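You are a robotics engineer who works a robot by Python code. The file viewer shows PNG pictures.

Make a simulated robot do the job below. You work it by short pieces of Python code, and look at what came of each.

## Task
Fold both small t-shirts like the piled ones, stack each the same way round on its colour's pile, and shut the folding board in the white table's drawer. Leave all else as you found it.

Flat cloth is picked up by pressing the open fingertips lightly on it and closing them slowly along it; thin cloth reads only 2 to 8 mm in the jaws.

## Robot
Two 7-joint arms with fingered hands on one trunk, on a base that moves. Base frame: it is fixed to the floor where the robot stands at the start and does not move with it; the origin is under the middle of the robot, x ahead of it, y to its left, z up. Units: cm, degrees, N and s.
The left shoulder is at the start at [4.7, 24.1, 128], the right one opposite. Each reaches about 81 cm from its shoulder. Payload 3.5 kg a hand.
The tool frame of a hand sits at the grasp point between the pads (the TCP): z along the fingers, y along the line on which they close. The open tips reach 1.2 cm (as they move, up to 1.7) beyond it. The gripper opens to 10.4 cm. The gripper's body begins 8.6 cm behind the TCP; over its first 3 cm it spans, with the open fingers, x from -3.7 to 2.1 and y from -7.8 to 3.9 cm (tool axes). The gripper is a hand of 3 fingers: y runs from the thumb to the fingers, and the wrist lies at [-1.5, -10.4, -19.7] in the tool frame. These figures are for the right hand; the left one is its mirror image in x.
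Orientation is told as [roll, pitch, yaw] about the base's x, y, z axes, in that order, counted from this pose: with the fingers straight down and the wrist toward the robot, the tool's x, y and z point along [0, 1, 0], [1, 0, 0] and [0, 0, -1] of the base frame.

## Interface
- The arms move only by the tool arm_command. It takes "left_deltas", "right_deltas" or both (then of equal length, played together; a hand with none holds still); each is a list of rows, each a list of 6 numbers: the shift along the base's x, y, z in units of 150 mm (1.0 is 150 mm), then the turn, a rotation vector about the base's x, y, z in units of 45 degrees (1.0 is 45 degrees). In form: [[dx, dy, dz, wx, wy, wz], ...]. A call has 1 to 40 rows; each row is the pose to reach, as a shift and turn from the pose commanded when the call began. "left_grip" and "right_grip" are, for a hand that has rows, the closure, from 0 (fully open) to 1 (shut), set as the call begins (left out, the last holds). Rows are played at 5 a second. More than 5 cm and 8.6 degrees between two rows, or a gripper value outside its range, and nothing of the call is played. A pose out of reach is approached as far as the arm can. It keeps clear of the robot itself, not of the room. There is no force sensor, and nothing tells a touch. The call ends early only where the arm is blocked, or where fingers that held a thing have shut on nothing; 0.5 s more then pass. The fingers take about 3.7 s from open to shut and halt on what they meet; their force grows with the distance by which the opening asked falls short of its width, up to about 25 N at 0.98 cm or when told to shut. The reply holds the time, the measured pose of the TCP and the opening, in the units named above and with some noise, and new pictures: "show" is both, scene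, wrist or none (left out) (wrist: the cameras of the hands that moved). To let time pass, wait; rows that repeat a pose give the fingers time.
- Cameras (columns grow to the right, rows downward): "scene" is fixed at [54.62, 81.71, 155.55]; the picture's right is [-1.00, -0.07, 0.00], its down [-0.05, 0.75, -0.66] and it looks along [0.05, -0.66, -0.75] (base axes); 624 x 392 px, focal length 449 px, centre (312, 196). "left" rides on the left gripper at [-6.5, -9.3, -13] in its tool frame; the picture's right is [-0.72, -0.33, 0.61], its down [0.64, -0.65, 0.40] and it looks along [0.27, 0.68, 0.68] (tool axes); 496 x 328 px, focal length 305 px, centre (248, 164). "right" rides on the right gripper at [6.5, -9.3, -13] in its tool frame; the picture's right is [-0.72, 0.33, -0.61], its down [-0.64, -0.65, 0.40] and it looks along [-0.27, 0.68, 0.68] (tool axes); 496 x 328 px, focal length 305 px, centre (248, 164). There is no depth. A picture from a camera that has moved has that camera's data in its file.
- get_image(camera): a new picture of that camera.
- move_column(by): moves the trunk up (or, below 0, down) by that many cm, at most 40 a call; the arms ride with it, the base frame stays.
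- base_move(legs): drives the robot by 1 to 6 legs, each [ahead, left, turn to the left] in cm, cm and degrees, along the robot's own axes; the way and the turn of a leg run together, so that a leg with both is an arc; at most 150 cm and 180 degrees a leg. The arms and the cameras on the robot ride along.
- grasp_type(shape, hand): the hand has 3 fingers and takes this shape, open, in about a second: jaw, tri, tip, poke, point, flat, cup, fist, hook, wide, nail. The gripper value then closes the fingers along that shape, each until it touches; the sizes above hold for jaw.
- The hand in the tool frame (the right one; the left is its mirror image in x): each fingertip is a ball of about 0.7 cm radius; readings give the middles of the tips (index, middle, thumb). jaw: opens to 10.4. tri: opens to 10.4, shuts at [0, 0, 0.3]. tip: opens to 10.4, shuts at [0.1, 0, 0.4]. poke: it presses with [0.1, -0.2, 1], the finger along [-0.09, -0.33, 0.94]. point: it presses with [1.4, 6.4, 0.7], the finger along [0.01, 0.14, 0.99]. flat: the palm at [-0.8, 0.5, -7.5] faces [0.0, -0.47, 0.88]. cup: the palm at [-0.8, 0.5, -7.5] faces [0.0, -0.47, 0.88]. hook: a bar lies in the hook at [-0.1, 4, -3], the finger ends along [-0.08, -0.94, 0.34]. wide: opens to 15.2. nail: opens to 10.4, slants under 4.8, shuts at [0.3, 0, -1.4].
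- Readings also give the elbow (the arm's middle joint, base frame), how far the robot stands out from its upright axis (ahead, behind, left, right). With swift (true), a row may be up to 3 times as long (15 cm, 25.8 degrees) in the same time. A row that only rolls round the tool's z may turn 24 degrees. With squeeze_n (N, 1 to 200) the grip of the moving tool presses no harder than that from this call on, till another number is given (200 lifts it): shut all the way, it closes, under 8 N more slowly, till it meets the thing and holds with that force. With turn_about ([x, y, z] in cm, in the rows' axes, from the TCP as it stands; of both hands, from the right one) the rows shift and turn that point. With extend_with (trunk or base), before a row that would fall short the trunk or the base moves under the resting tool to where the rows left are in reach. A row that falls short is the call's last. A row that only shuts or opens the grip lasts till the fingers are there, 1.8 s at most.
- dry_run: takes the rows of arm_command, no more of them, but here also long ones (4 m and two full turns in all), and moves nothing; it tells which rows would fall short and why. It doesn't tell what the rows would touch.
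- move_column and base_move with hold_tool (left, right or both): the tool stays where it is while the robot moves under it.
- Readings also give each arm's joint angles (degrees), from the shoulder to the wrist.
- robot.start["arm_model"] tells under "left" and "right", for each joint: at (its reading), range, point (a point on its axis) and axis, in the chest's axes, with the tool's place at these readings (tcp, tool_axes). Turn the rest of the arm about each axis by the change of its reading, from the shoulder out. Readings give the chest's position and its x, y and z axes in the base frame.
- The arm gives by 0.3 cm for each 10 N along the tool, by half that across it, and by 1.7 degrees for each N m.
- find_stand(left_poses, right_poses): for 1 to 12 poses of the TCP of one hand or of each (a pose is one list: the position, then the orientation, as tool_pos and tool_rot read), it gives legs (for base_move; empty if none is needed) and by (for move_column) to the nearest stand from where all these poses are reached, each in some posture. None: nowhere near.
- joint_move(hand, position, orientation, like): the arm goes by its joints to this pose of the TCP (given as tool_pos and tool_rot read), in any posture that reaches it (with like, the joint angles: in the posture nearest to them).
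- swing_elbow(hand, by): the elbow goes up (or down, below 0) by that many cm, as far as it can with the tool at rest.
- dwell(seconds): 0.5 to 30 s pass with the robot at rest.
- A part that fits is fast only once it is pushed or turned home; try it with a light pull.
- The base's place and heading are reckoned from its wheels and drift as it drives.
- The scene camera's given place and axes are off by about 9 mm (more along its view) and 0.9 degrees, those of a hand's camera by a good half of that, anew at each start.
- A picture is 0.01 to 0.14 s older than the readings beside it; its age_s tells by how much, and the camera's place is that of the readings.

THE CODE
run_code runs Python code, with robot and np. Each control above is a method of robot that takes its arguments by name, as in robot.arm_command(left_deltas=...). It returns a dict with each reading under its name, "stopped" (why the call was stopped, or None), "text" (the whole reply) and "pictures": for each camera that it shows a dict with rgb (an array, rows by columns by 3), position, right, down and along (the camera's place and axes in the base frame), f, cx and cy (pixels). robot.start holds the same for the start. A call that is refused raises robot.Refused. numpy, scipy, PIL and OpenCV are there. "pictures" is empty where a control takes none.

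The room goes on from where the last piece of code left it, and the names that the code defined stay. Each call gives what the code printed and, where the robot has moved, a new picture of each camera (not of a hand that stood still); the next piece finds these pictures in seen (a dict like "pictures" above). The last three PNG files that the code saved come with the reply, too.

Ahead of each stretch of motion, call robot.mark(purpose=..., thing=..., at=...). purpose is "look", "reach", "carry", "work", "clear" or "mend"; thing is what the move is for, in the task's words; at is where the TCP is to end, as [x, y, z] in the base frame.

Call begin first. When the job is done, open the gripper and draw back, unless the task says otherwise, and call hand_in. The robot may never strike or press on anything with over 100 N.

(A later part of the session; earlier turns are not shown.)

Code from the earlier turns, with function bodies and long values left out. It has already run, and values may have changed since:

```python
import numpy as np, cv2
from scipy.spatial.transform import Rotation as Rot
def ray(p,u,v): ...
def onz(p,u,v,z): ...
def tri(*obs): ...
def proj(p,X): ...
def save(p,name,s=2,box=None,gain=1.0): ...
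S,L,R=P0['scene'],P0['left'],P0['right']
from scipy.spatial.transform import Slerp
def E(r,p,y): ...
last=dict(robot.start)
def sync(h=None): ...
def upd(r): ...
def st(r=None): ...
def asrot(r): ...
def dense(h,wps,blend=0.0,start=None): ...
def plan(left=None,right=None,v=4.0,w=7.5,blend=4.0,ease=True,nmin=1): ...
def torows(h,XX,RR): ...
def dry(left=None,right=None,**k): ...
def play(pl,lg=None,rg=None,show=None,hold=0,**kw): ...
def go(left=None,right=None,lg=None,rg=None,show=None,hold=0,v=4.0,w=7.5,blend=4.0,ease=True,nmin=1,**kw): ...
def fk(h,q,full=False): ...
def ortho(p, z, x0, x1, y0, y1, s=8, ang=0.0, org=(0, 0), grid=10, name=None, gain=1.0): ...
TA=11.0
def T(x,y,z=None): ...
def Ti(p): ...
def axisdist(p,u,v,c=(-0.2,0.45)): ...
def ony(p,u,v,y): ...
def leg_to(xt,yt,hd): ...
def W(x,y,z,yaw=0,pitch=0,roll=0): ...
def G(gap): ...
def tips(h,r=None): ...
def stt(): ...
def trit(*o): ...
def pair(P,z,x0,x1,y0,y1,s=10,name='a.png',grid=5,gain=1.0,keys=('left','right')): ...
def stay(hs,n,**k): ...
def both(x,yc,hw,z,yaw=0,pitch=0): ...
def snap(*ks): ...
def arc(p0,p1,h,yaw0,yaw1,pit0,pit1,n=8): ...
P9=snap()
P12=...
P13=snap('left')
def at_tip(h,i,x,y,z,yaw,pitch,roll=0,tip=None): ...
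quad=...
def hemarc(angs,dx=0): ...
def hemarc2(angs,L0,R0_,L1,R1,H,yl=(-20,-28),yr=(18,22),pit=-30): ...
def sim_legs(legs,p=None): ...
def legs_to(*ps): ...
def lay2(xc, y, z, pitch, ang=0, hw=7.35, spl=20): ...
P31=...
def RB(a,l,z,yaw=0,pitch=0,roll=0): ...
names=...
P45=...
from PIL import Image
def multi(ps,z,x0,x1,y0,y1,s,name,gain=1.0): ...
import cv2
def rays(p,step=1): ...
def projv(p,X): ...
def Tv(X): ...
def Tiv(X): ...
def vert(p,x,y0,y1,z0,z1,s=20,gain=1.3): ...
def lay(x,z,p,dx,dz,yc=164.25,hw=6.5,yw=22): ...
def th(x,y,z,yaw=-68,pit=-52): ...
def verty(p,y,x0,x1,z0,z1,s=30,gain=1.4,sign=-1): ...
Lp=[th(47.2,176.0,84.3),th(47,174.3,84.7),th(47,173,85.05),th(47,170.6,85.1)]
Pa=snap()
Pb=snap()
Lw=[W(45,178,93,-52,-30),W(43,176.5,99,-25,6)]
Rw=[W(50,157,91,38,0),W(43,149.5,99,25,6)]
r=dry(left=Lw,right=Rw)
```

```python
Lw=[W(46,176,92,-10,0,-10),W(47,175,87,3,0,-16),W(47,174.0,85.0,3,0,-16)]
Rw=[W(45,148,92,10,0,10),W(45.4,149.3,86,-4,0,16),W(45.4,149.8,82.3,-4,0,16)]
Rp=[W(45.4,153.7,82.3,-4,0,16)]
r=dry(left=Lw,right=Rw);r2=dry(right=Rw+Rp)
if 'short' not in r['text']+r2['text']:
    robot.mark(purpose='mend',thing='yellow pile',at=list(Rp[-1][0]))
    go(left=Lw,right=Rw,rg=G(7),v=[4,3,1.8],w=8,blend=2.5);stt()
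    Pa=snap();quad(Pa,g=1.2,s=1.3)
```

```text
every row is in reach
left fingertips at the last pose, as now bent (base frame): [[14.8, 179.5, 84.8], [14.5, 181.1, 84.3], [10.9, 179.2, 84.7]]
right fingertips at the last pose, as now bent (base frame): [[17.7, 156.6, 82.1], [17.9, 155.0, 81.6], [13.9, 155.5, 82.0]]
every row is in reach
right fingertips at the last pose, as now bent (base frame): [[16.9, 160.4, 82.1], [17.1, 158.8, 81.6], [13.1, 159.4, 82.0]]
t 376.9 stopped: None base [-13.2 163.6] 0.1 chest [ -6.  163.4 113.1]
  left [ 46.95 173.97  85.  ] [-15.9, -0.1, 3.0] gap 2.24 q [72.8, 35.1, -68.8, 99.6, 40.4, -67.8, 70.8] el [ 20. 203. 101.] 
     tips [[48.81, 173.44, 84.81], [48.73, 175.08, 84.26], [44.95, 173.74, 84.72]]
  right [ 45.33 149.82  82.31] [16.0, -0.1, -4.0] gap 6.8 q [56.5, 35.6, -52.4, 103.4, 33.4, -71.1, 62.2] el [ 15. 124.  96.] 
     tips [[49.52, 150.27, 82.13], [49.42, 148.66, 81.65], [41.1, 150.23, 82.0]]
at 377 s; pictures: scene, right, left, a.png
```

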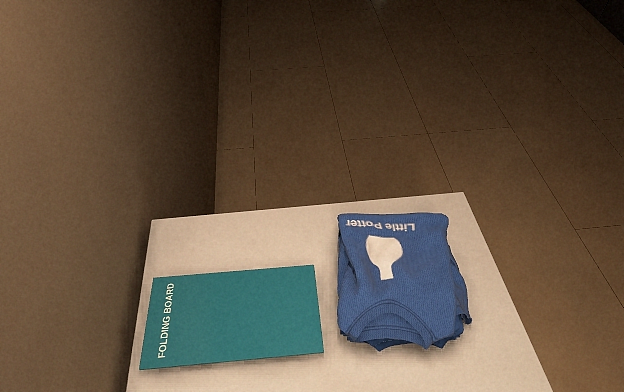

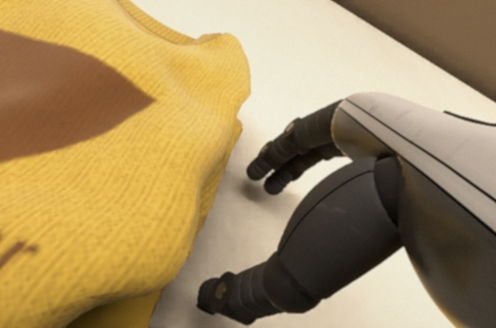

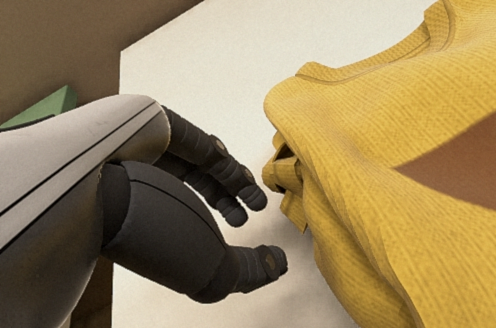

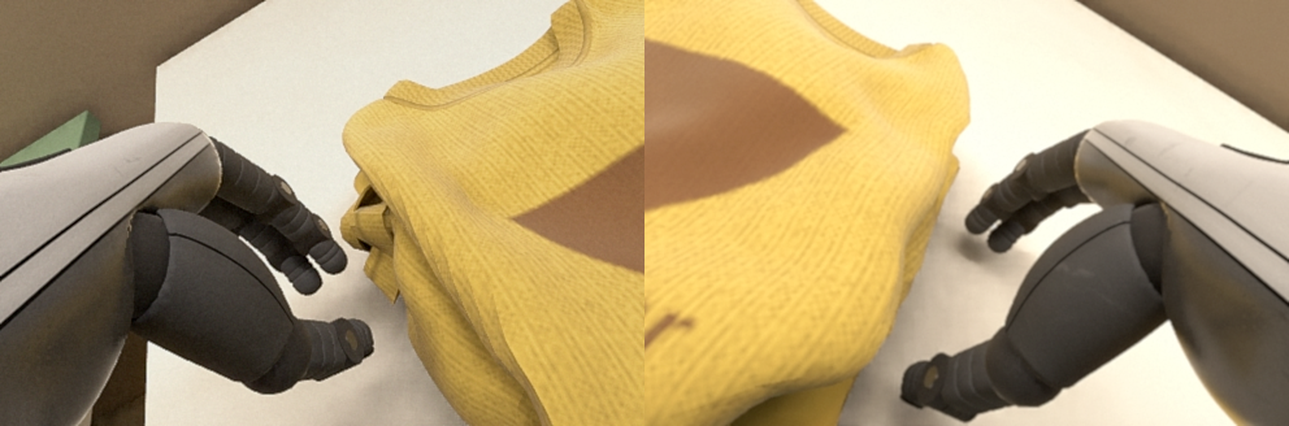

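```python
go(left=[W(47,173.7,85.5,3,0,-16)],right=[W(45.4,153.6,82.3,-4,0,16)],v=0.9);stt()
Pa=snap()
robot.mark(purpose='clear',thing='yellow pile',at=list(T(43,177,101)))
go(left=[W(47,176,86.5,3,0,-16),W(45.5,177.5,93,-8,2,-8),W(43,177,101,-20,6)],right=[W(45.4,151,83,-4,0,16),W(44.5,150,92,8,2,8),W(43,150.5,101,20,6)],v=[2,3.5,4.5],w=8,blend=2,rg=G(3));stt()
P52=snap();pair(P52,85,28,62,146,180,17,'a.png')
```

```text
t 378.5 stopped: None base [-13.2 163.6] 0.1 chest [ -6.  163.5 113.1]
  left [ 46.88 173.69  85.47] [-15.9, -0.1, 3.0] gap 2.24 q [73.2, 34.8, -68.6, 100.0, 40.6, -68.7, 71.1] el [ 20. 202. 101.] 
     tips [[48.74, 173.15, 85.28], [48.67, 174.79, 84.73], [44.88, 173.46, 85.19]]
  right [ 45.33 153.6   82.33] [15.9, -0.1, -4.1] gap 6.88 q [58.5, 30.3, -55.4, 102.0, 30.2, -73.7, 65.6] el [ 17. 126.  95.] 
     tips [[49.52, 154.04, 82.15], [49.42, 152.44, 81.67], [41.08, 153.87, 81.97]]
t 380.5 stopped: None base [-13.2 163.6] 0.1 chest [ -6.  163.4 113.1]
  left [ 42.91 176.99 101.05] [0.1, 6.1, -20.2] gap 2.24 q [96.4, 36.5, -66.2, 101.5, 69.3, -88.1, 40.2] el [ 22. 203. 112.] 
     tips [[44.39, 175.86, 100.5], [44.99, 177.49, 100.42], [40.99, 177.66, 100.97]]
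  right [ 42.89 150.56 101.01] [-0.1, 6.0, 20.2] gap 2.76 q [86.0, 30.3, -51.5, 101.3, 60.3, -98.2, 36.3] el [ 23. 126. 107.] 
     tips [[44.69, 151.79, 100.38], [45.21, 150.25, 100.38], [40.71, 149.72, 100.96]]
at 381 s; pictures: scene, right, left, a.png
```

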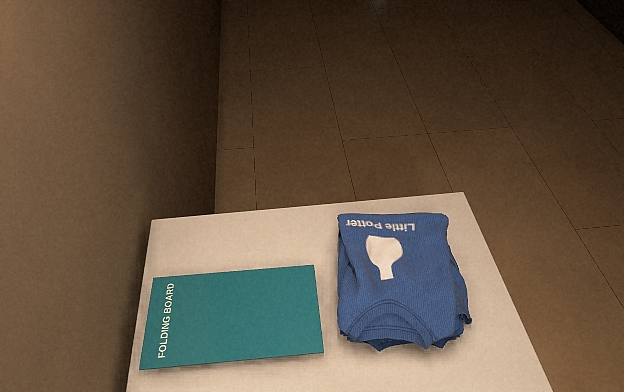

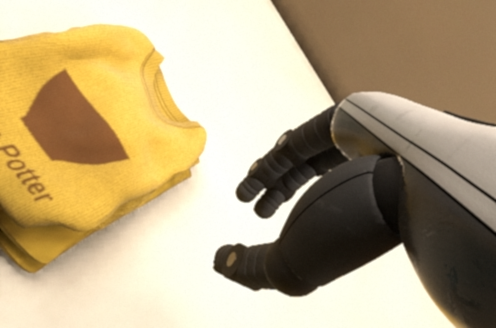

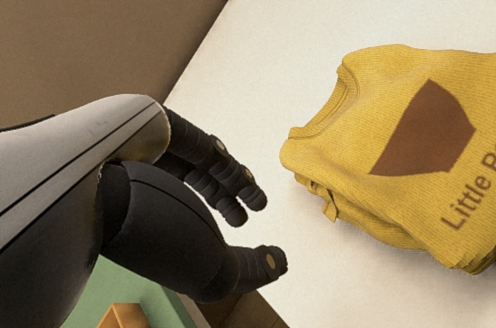

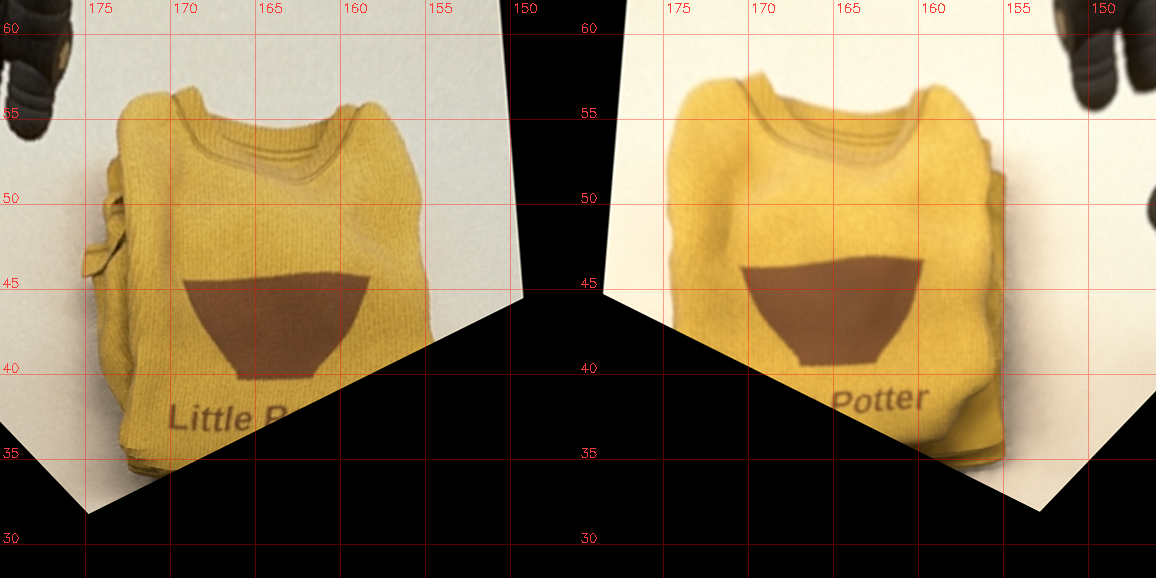

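```python
Sc=snap('scene')['scene']
save(Sc,'a.png',7,box=(320,195,490,365),gain=1.7)
multi([S,Sc],84,28,68,10,50,14,'b.png',gain=1.7)
save(P31['left'],'c.png',2.2,gain=1.5)
print(Ti(Sc['position']),Ti(P31['left']['position']))
```

```text
[ 69.20747977  69.78676983 155.55      ] [ 36.19578352  11.9531316  115.66      ]
at 381 s; pictures: a.png, b.png, c.png
```

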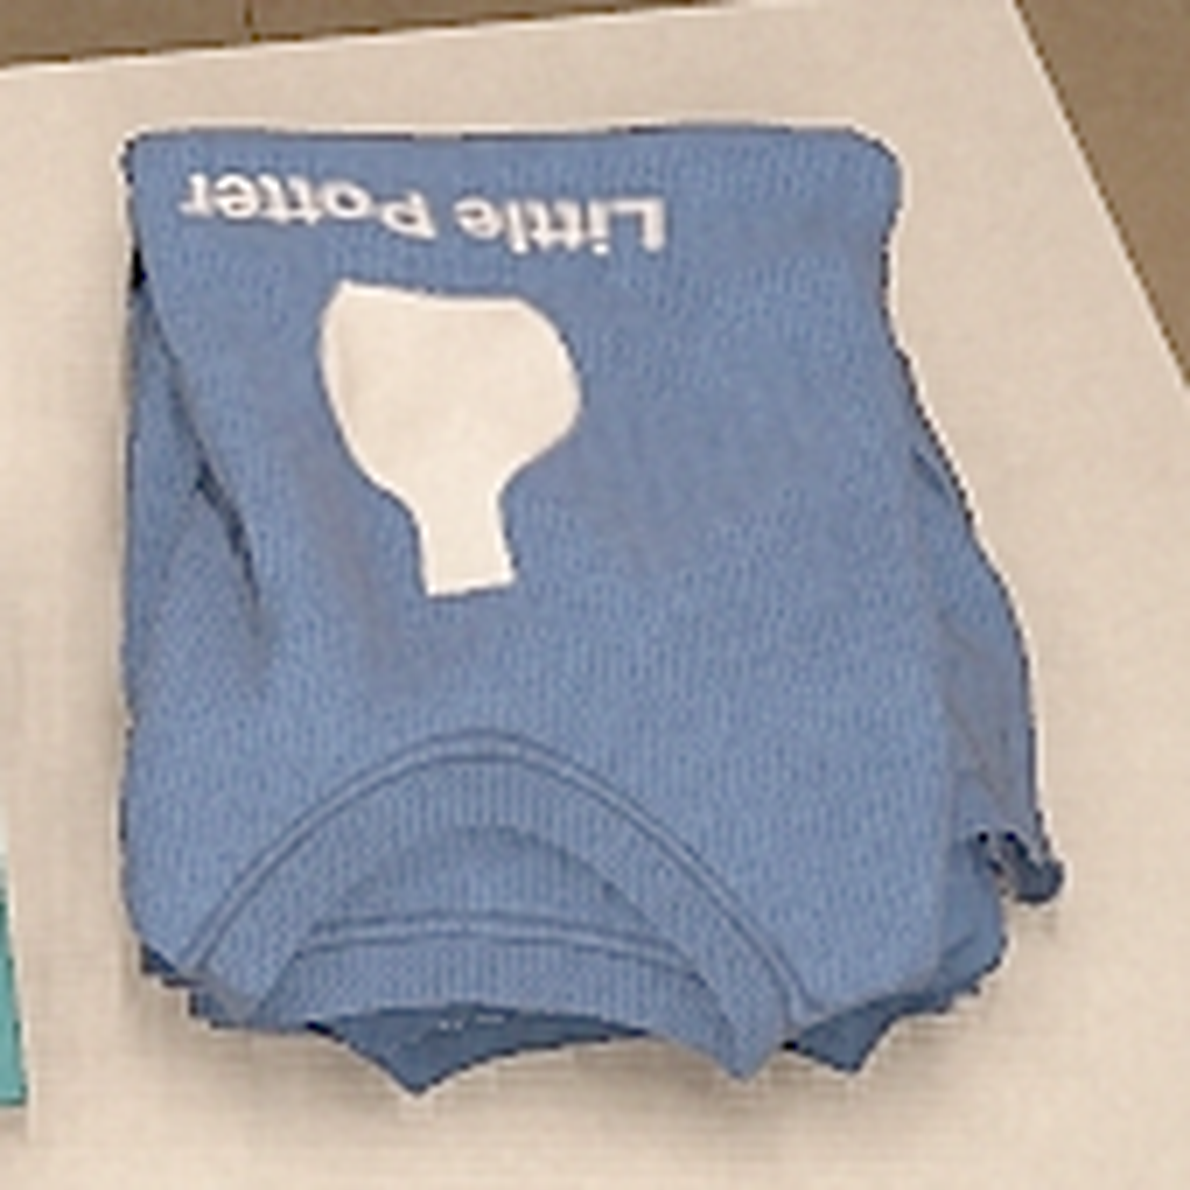

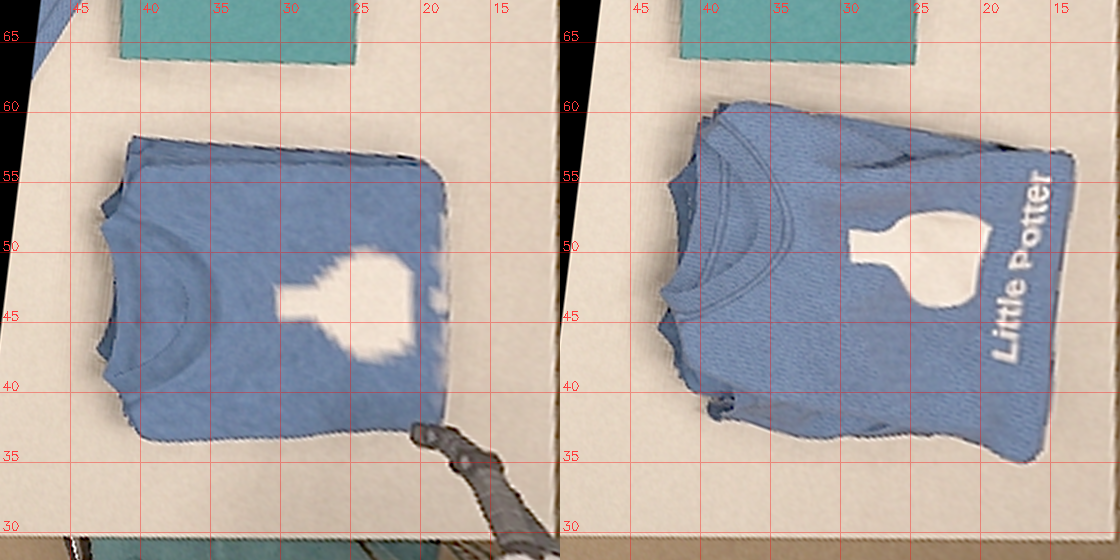

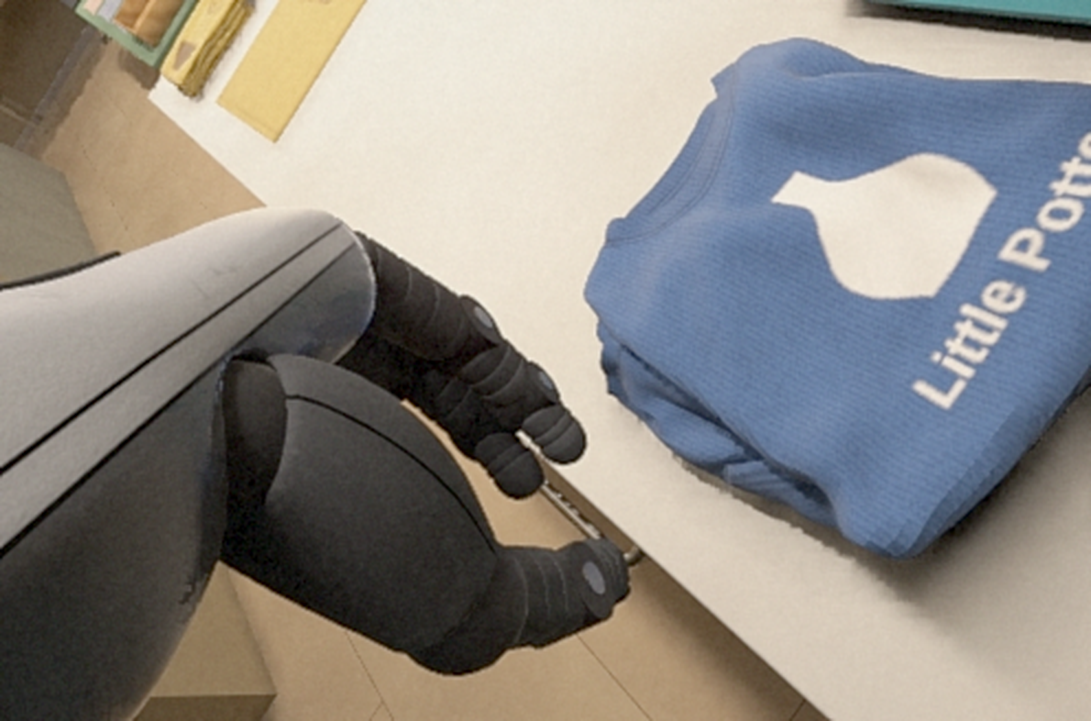

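```python
allp={k:globals()[k] for k in names+['P41','P42','P43','P44','P45','P46','P47','P48'] if k not in ('seen','Pa','Pb','P')}
allp['start']={'left':L,'right':R}
for nm,X in (('handle',(25,41,71)),('board',(66,32,81))):
    print(nm)
    for k,Pk in allp.items():
        for h in ('left','right'):
            if h in Pk:
                u,v,d=projv(Pk[h],T(*X))
                if d>0 and 0<u<496 and 0<v<328: print('  ',k,h,Ti(Pk[h]['position']).round(0),round(float(u)),round(float(v)),round(float(d)))
save(L,'a.png',2.2,gain=1.3)
```

```text
handle
   P12 left [ 34.  77. 102.] 369 34 42
   P13 left [34. 87. 90.] 402 72 44
   P14 left [ 34.  99. 102.] 328 5 57
   P28 right [ 54.   1. 125.] 31 42 57
   P31 left [ 36.  12. 116.] 262 236 53
   P31 right [ 56.  12. 116.] 96 31 51
board
   P0 left [ 25.  22. 106.] 185 142 48
   P5 right [22. 63. 91.] 364 195 51
   P6 right [ 44.  60. 126.] 310 208 55
   P7 left [ 57.  61. 103.] 340 18 33
   P9 left [65. 77. 91.] 295 63 43
   P10 left [ 55.  77. 112.] 293 4 49
   P11 left [ 34.  99. 104.] 127 82 70
   P12 left [ 34.  77. 102.] 122 140 54
   P13 left [34. 87. 90.] 182 169 63
   P14 left [ 34.  99. 102.] 147 93 71
   P15 left [ 37. 105. 100.] 88 96 70
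   P19 left [ 24.  79. 102.] 360 18 57
   P21 right [ 25.  66. 109.] 425 279 50
   P26 left [ 27.  80. 101.] 432 16 51
   P27 right [ 33.  64. 110.] 396 318 45
   P28 left [ 46.   4. 125.] 330 144 54
   P28 right [ 54.   1. 125.] 204 196 54
   P31 right [ 56.  12. 116.] 227 259 39
   start left [ 25.  22. 106.] 185 142 48
at 381 s; pictures: a.png
```

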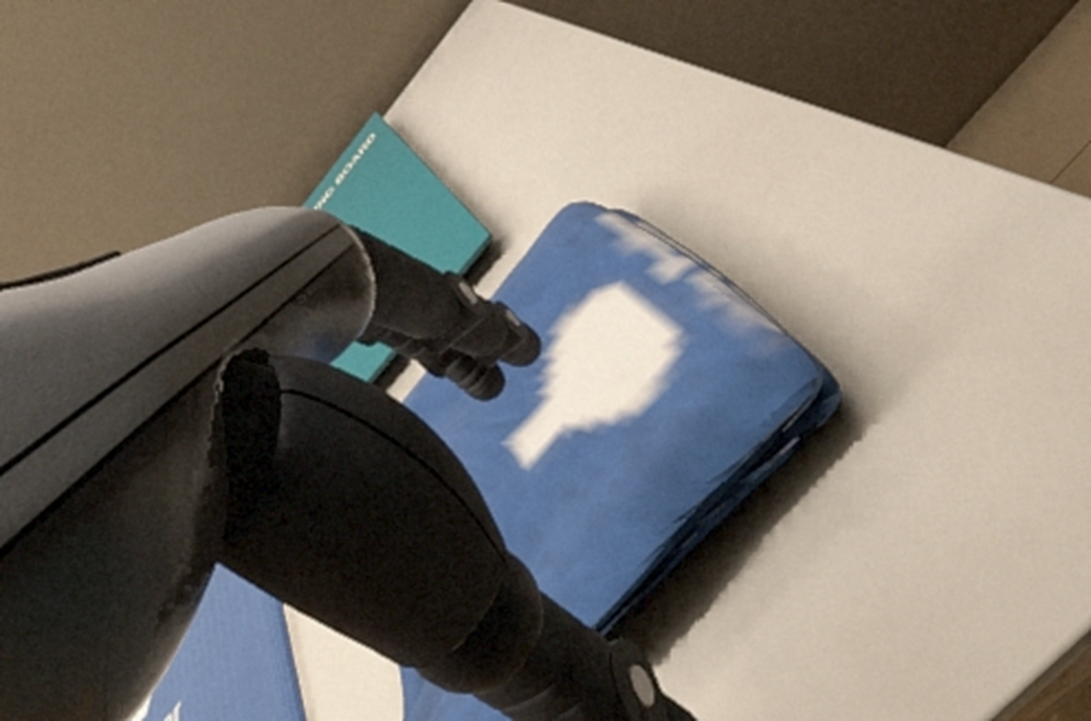

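```python
def crop(p,box,s,gain=1.4):
    im=p['rgb'][box[1]:box[3],box[0]:box[2]];return np.clip(cv2.resize(im,None,fx=s,fy=s,interpolation=cv2.INTER_CUBIC)*gain,0,255).astype('u1')
Image.fromarray(np.hstack([crop(P9['left'],(190,0,330,130),5),crop(P45['left'],(60,0,160,130),5)])).save('a.png')
Image.fromarray(np.hstack([crop(P31['left'],(225,195,315,275),6),crop(P31['right'],(55,0,145,80),6)])).save('b.png')
Image.fromarray(np.hstack([crop(P12['left'],(320,0,440,100),5),crop(P13['left'],(350,20,470,120),5)])).save('c.png')
```

```text
at 381 s; pictures: a.png, b.png, c.png
```

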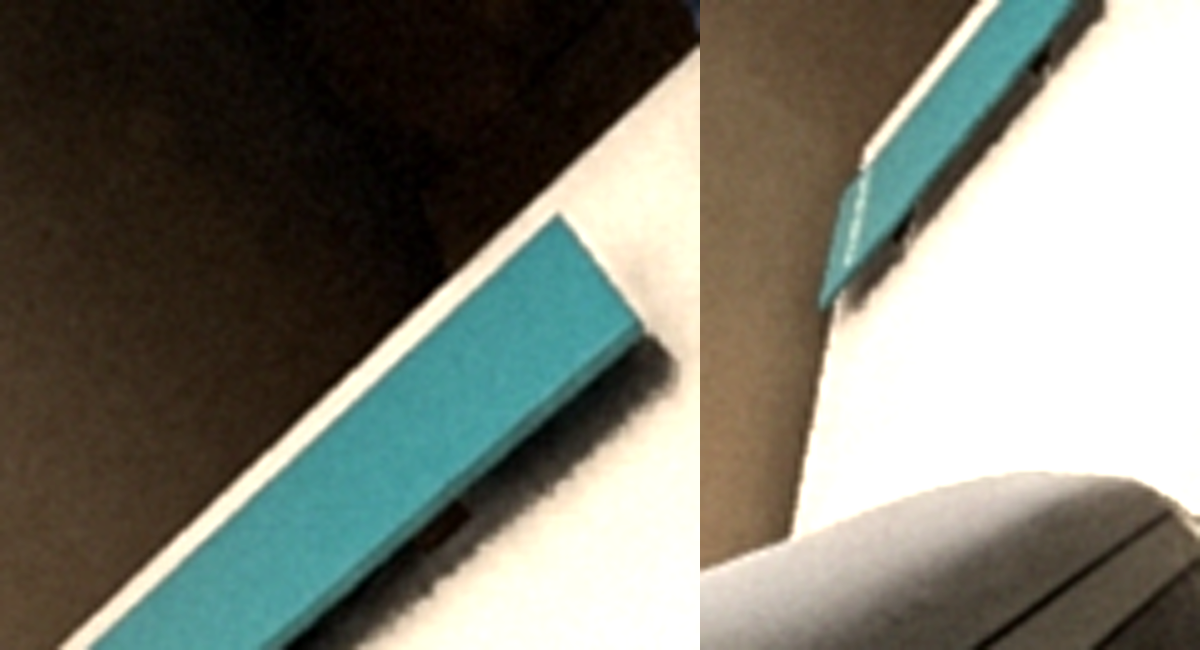

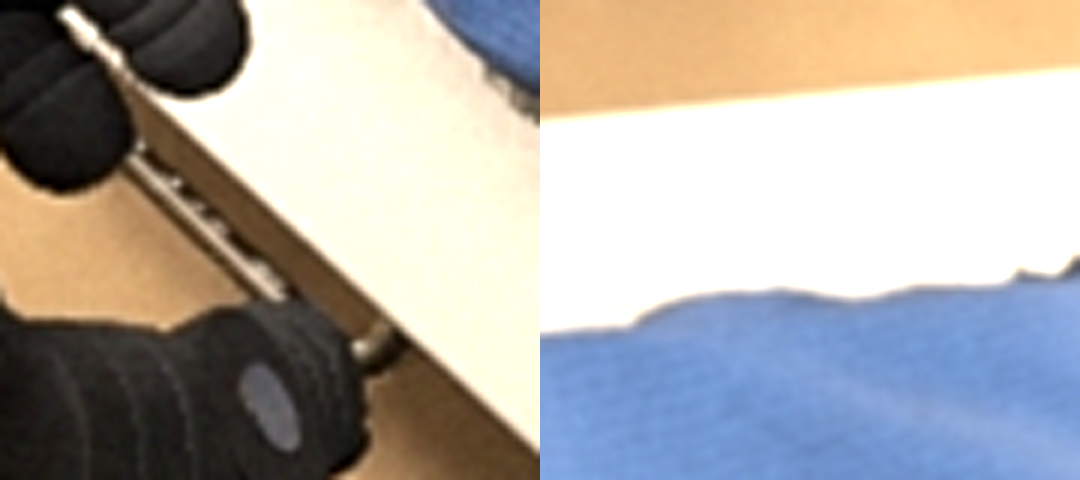

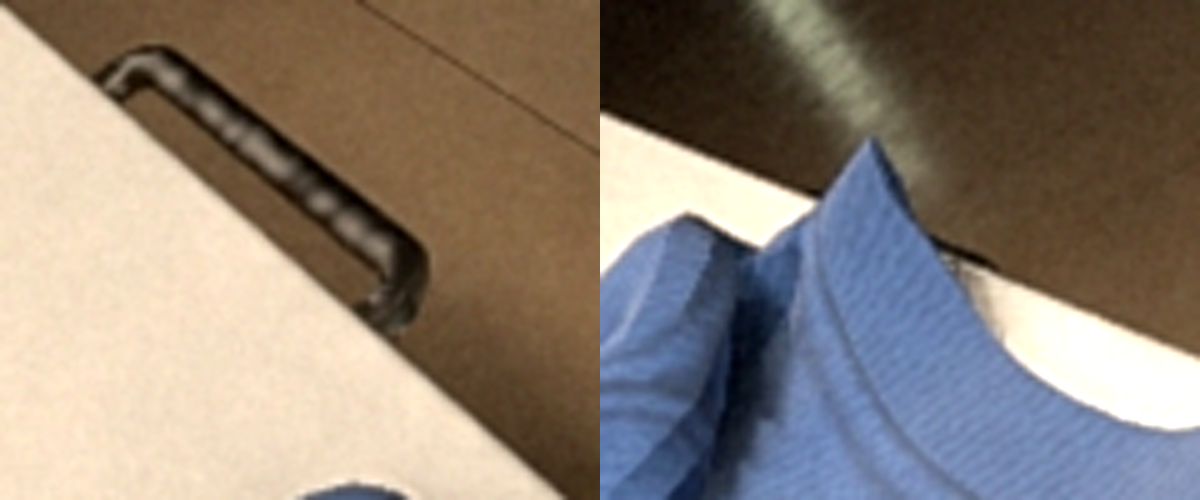

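```python
print({k:v for k,v in last.items() if 'out' in k or 'stand' in k or 'ahead' in k})
assert Ti(last['robot x, y, heading'][:2])[1]>160
robot.mark(purpose='reach',thing="white table's drawer",at=list(T(24,41,72)))
r=upd(robot.base_move(legs=legs_to((-19,30,0))));sync();stt()
P53=snap('left','right','scene');pair(P53,85.5,22,66,10,50,14,'a.png',gain=1.2)
```

```text
{'stands out': [62.0, 24.0, 47.0, 45.0], "left joints allow a turn about the tool's z of": [110.0, -130.0], "right joints allow a turn about the tool's z of": [130.0, -110.0]}
t 387.4 stopped: None base [-19.1  27.1] 0.2 chest [-12.1  27.4 113.1]
  left [ 36.78  41.05 101.01] [0.1, 6.1, -20.0] gap 2.24 q [96.4, 36.5, -66.2, 101.5, 69.2, -88.1, 40.3] el [ 16.  67. 112.] 
     tips [[38.26, 39.92, 100.46], [38.86, 41.55, 100.38], [34.86, 41.7, 100.93]]
  right [ 36.8   14.58 100.99] [0.0, 6.0, 20.3] gap 2.76 q [85.9, 30.4, -51.4, 101.4, 60.3, -98.1, 36.3] el [ 17. -10. 107.] 
     tips [[38.6, 15.81, 100.37], [39.13, 14.26, 100.36], [34.62, 13.73, 100.94]]
at 387 s; pictures: scene, right, left, a.png
```

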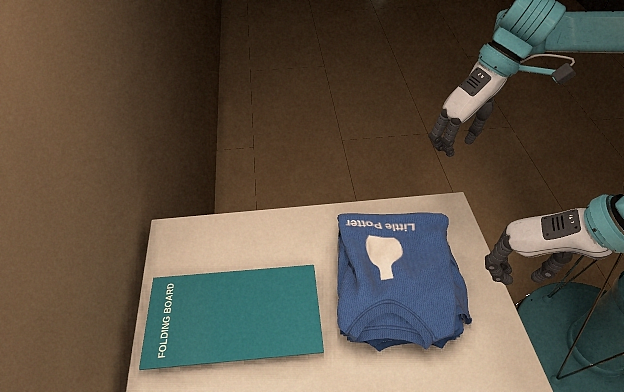

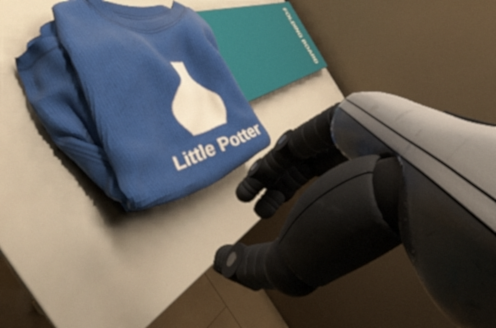

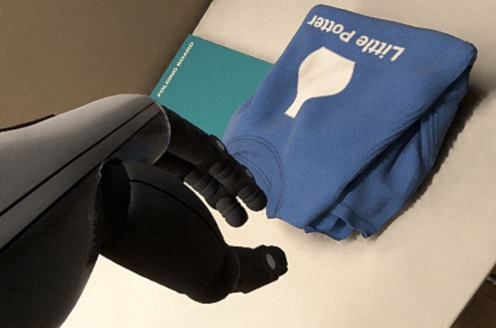

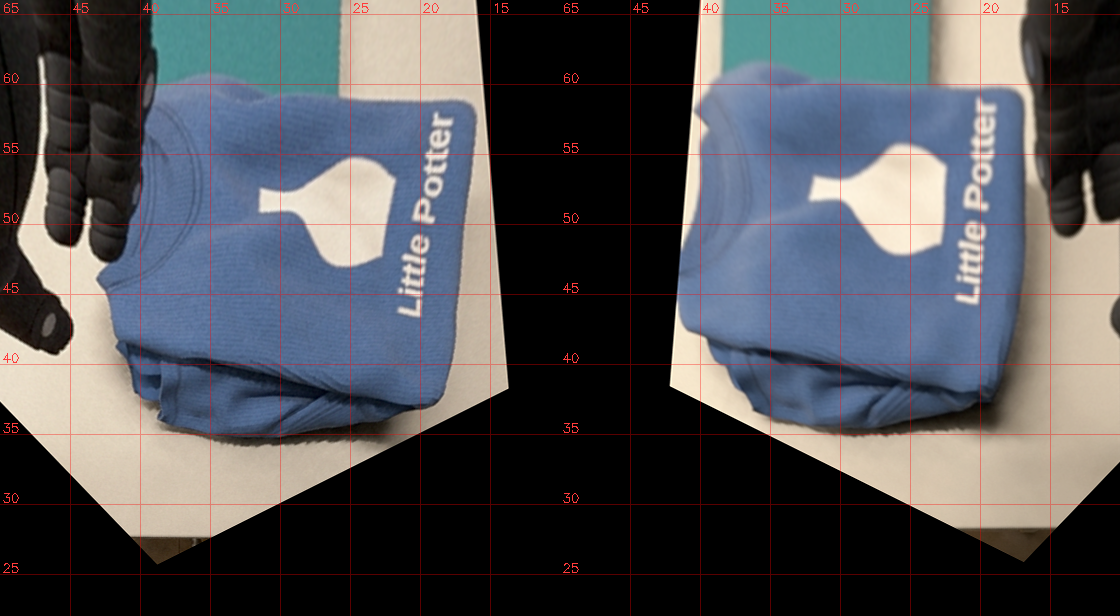

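```python
save(P53['left'],'a.png',5,box=(270,30,490,250),gain=2.0);save(P53['right'],'b.png',5,box=(5,0,205,230),gain=2.0)
sc=P53['scene']
for h in ('left','right'):
    print(h,Ti(P53[h]['position']).round(1),[np.round(projv(sc,T(*t))[:2],1).tolist() for t in tips(h)])
save(sc,'c.png',4,box=(400,90,624,310),gain=1.8)
```

```text
left [ 27.   37.6 114.8] [[503.7, 274.9], [504.0, 285.7], [533.4, 281.6]]
right [ 27.2  18.  114.9] [[447.0, 157.7], [441.4, 152.0], [465.6, 145.5]]
at 387 s; pictures: a.png, b.png, c.png
```

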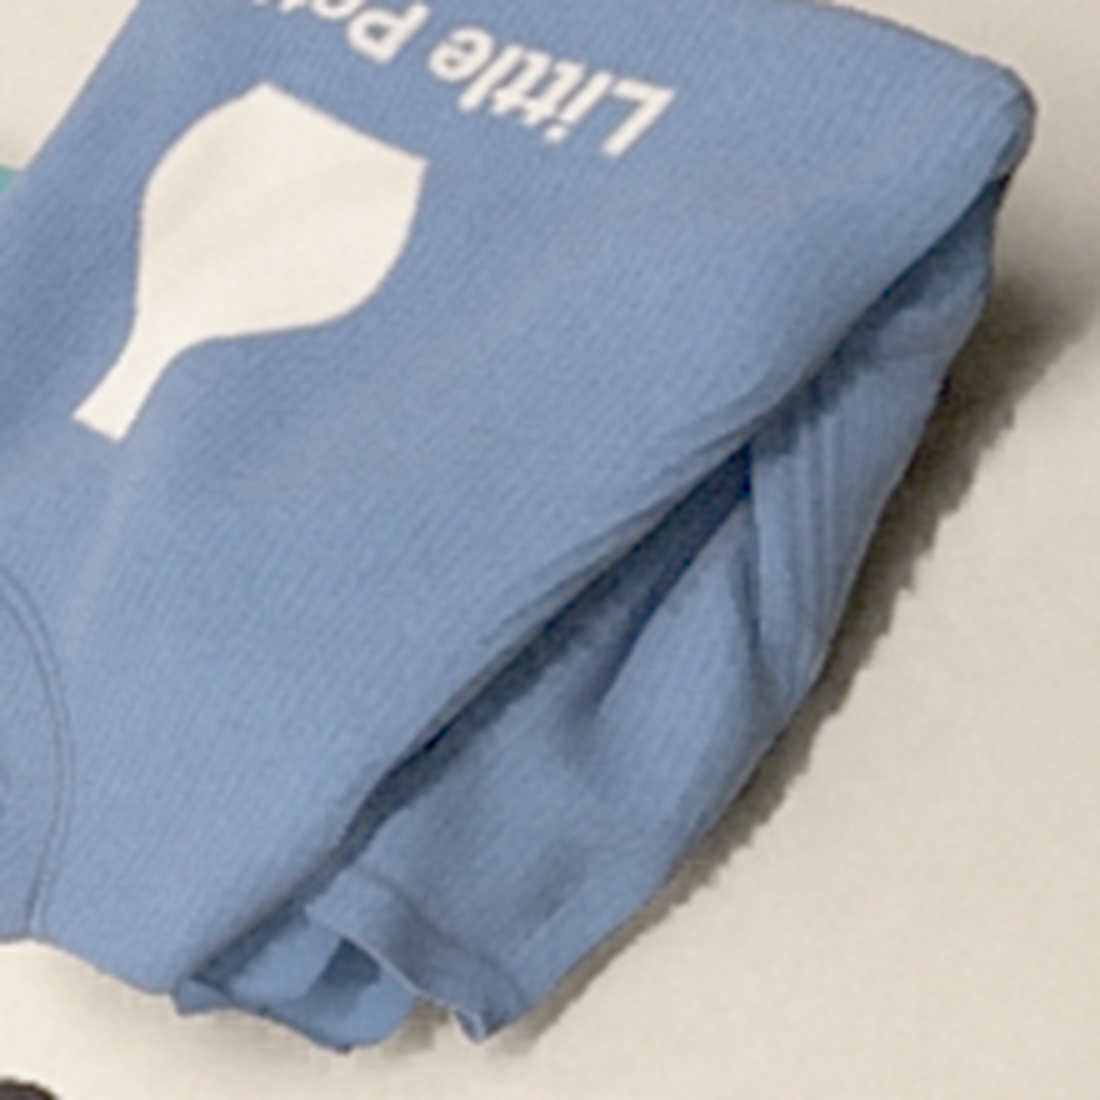

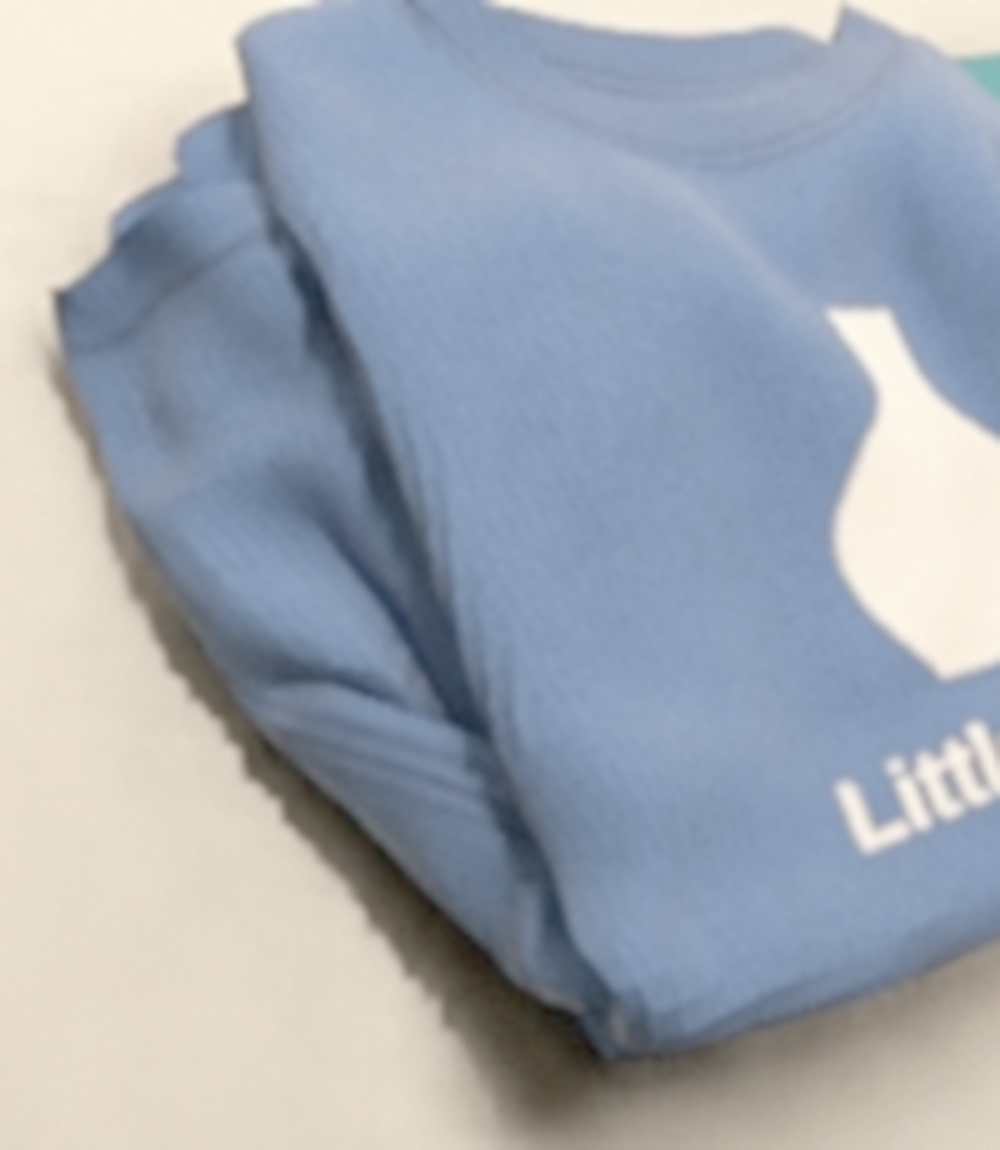

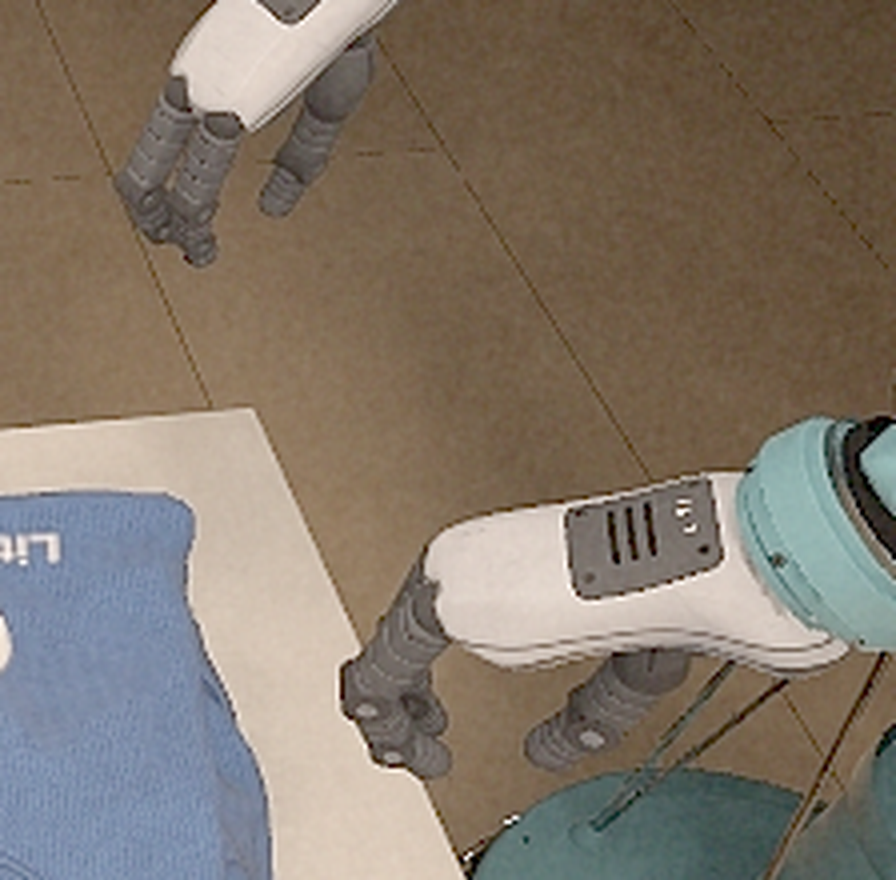

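```python
l_,r_=P53['left'],P53['right']
print('corner',trit((l_,366,238),(r_,16,58)))
print('seam turn',trit((l_,427,175),(r_,55,141)))
print('seam top',trit((l_,420,118),(r_,100,147)))
print('hem top',trit((l_,331,211),(r_,50,37)))
print('shoulder corner',trit((l_,303,228),(r_,53,8)))
print('fold corner',trit((l_,474,52),(r_,131,207)))
print('vase neck',trit((l_,294.4,118),(r_,170.5,62)),trit((l_,284.5,113.5),(r_,183,62)))
print('vase foot',trit((l_,355.5,62),(r_,194,136)))
print('pile corner',trit((l_,338,240),(r_,27,46)))
print('board corner',trit((l_,190.5,35),(r_,326,66)), Ti(onz(l_,190.5,35,81.6)),Ti(onz(r_,326,66,81.6)))
```

```text
corner (array([37.73, 38.83, 81.22]), [0.36, 0.36])
seam turn (array([36.74, 29.79, 79.73]), [0.44, 0.44])
seam top (array([38.68, 26.07, 84.53]), [0.27, 0.27])
hem top (array([40.84, 38.43, 84.49]), [0.1, 0.1])
shoulder corner (array([42.72, 41.67, 84.37]), [0.31, 0.31])
fold corner (array([37.38, 19.36, 86.06]), [0.28, 0.28])
vase neck (array([50.37, 31.61, 86.58]), [0.35, 0.35]) (array([52.58, 31.49, 85.98]), [0.34, 0.34])
vase foot (array([47.96, 22.69, 85.76]), [0.36, 0.36])
pile corner (array([40.21, 40.89, 79.89]), [0.02, 0.02])
board corner (array([89.83, 23.97, 82.59]), [0.23, 0.23]) [91.24653436 23.64647674 81.6       ] [92.26465193 24.18865038 81.6       ]
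at 387 s; pictures: none, as the robot has not moved
```

```python
tp3=[0,-2.3,0.3]
def th(x,y,z,yaw=-75,pit=-50,t=None): return at_tip('left',2,x,y,z,yaw,pit,0,t or tp3)
La=[W(36,46,94,-50,-25),th(37,45,84),th(37.8,41.5,81.4),th(38.7,37,81.3),th(36.8,36.8,84.4)]
def mid(a,b,u): return Slerp([0,1],Rot.concatenate([a,b]))([u])[0]
Ra_,Rb_=E(0,-50,-75+TA),E(-50,0,0+TA)
print('roll between',np.degrees((Rb_*Ra_.inv()).magnitude()))
Lf=[(T(38,36.6,87.3),mid(Ra_,Rb_,.3)),(T(41.5,36.6,88.3),mid(Ra_,Rb_,.7)),(T(45,36.6,86.8),Rb_)]
r=dry(left=La+Lf)
Rw=[W(40,29,94,20,0),W(42,33,86,15,0),W(48,32,93,25,0)]
r=dry(right=Rw)
print(robot.start['arm_model']['left'].keys() if hasattr(robot.start['arm_model']['left'],'keys') else '')
am=robot.start['arm_model']['left']
try: print([j['range'] for j in am['joints']])
except Exception as e: print(str(am)[:600])
```

```text
roll between 81.00386127832891
every row is in reach
left fingertips at the last pose, as now bent (base frame): [[39.2, 44.2, 87.0], [39.0, 45.3, 85.7], [35.2, 43.9, 86.6]]
every row is in reach
right fingertips at the last pose, as now bent (base frame): [[42.4, 42.4, 92.6], [43.4, 41.0, 92.6], [39.1, 39.2, 92.7]]
dict_keys(['at', 'range', 'point', 'axis', 'slides', 'tcp', 'tool_axes'])
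{'at': [-31.3, 40.13, 14.56, 143.22, 27.0, -70.1, 25.25], 'range': [[-66.0, 170.0], [-23.0, 147.0], [-147.0, 147.0], [2.0, 144.0], [-164.0, 164.0], [-115.0, 115.0], [-172.0, 172.0]], 'point': [[2.0, 17.35, 0.0], [2.0, 24.05, 0.0], [-1.59, 29.88, -5.91], [-7.36, 44.04, -20.75], [1.75, 42.02, -19.99], [18.1, 34.43, -14.22], [21.72, 34.43, -18.35]], 'axis': [[0.0, -1.0, 0.0], [0.8545, 0.0, -0.5195], [0.3972, -0.6446, 0.6533], [-0.1093, -0.74, -0.6637], [-0.8637, 0.4012, -0.3051], [-0.3208, -0.9044, -0.2813], [-0.6595, 0.0001, 0.7517]], 'slides': [False, False, False, False, False, False, False],
at 387 s; pictures: scene
```

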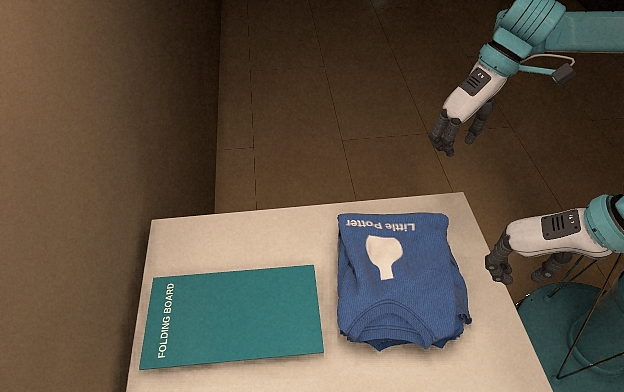

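```python
robot.mark(purpose='mend',thing='blue t-shirt',at=list(T(38.5,36,83)))
go(left=[W(36,46,94,-50,-25),th(36.8,45,85),th(37.4,42.6,82.0)],right=[W(39,22,97,18,3),W(41,29,93,15,0),W(41.3,30.5,91,15,0)],lg=G(3),rg=G(3.4),v=[4.5,4,3,1.6],w=8,blend=2.5);stt()
P54=snap('left','right','scene')
save(P54['left'],'a.png',2.4,gain=1.8);save(P54['right'],'b.png',2.4,gain=1.6)
```

```text
t 391.3 stopped: None base [-19.1  27.1] 0.1 chest [-12.2  27.3 113.1]
  left [37.72 41.44 83.93] [0.2, -50.1, -75.1] gap 2.8 q [46.8, 35.9, -38.6, 68.0, 137.7, -60.5, -95.2] el [ 6. 68. 93.] 
     tips [[37.66, 39.54, 85.34], [39.17, 40.08, 85.32], [37.36, 42.61, 81.98]]
  right [41.31 30.51 91.03] [-0.1, 0.0, 15.1] gap 3.12 q [80.5, 6.1, -64.4, 81.4, 36.5, -84.0, 48.3] el [ 19.   3. 103.] 
     tips [[43.51, 31.69, 90.55], [43.86, 30.01, 90.67], [38.9, 29.76, 90.71]]
at 391 s; pictures: scene, right, left, a.png, b.png
```

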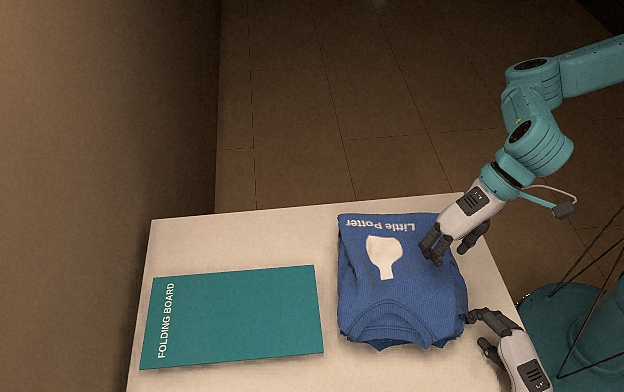

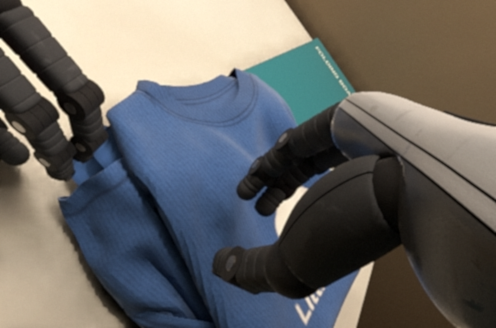

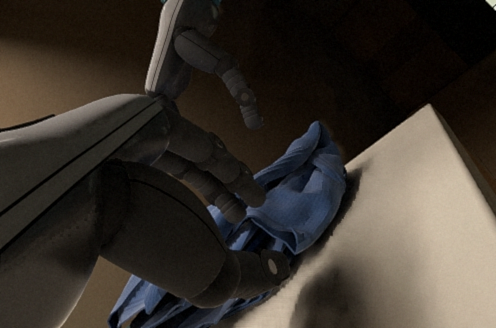

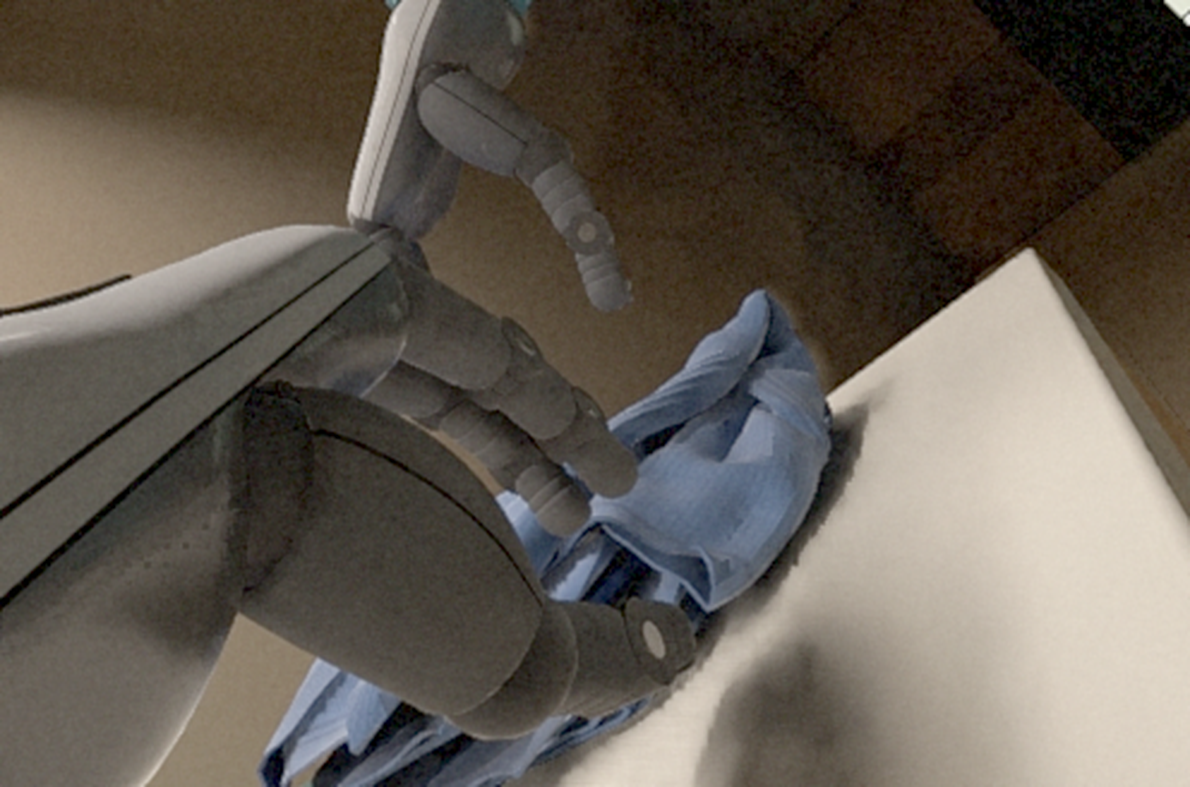

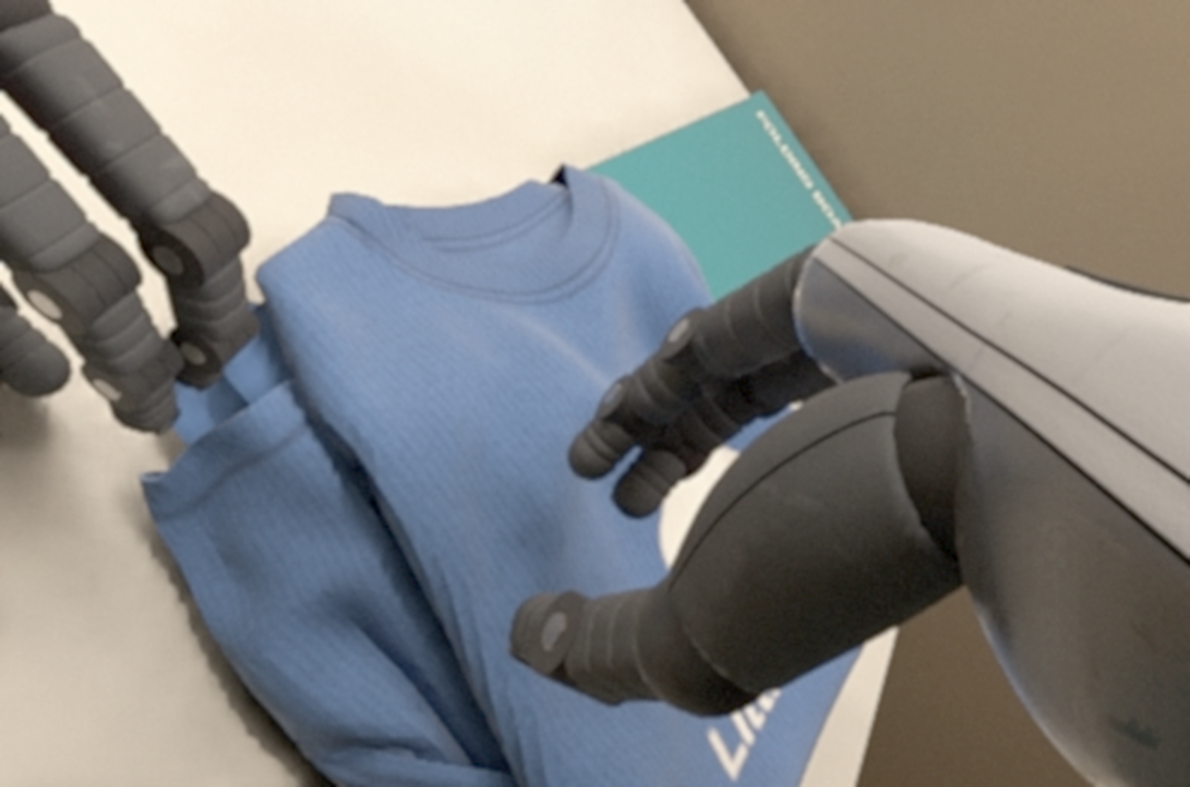

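```python
l_,r_=P54['left'],P54['right']
print('corner',trit((l_,295,254.2),(r_,59.6,198.3)),'thumb',trit((l_,283,267),(r_,17,154)))
print(Ti(l_['position']),Ti(r_['position']))
Image.fromarray(verty(l_,38.4,33,46,78,89,70,gain=2.6)).save('a.png')
ortho(r_,82,33,48,28,46,50,ang=TA,grid=2,name='b.png',gain=1.8)
```

```text
corner (array([38.52, 38.79, 80.48]), [0.0, 0.0]) thumb (array([37.63, 42.3 , 81.33]), [0.4, 0.4])
[27.20779335 55.07030489 84.99      ] [ 30.66926439  34.41024153 104.01      ]
at 391 s; pictures: a.png, b.png
```

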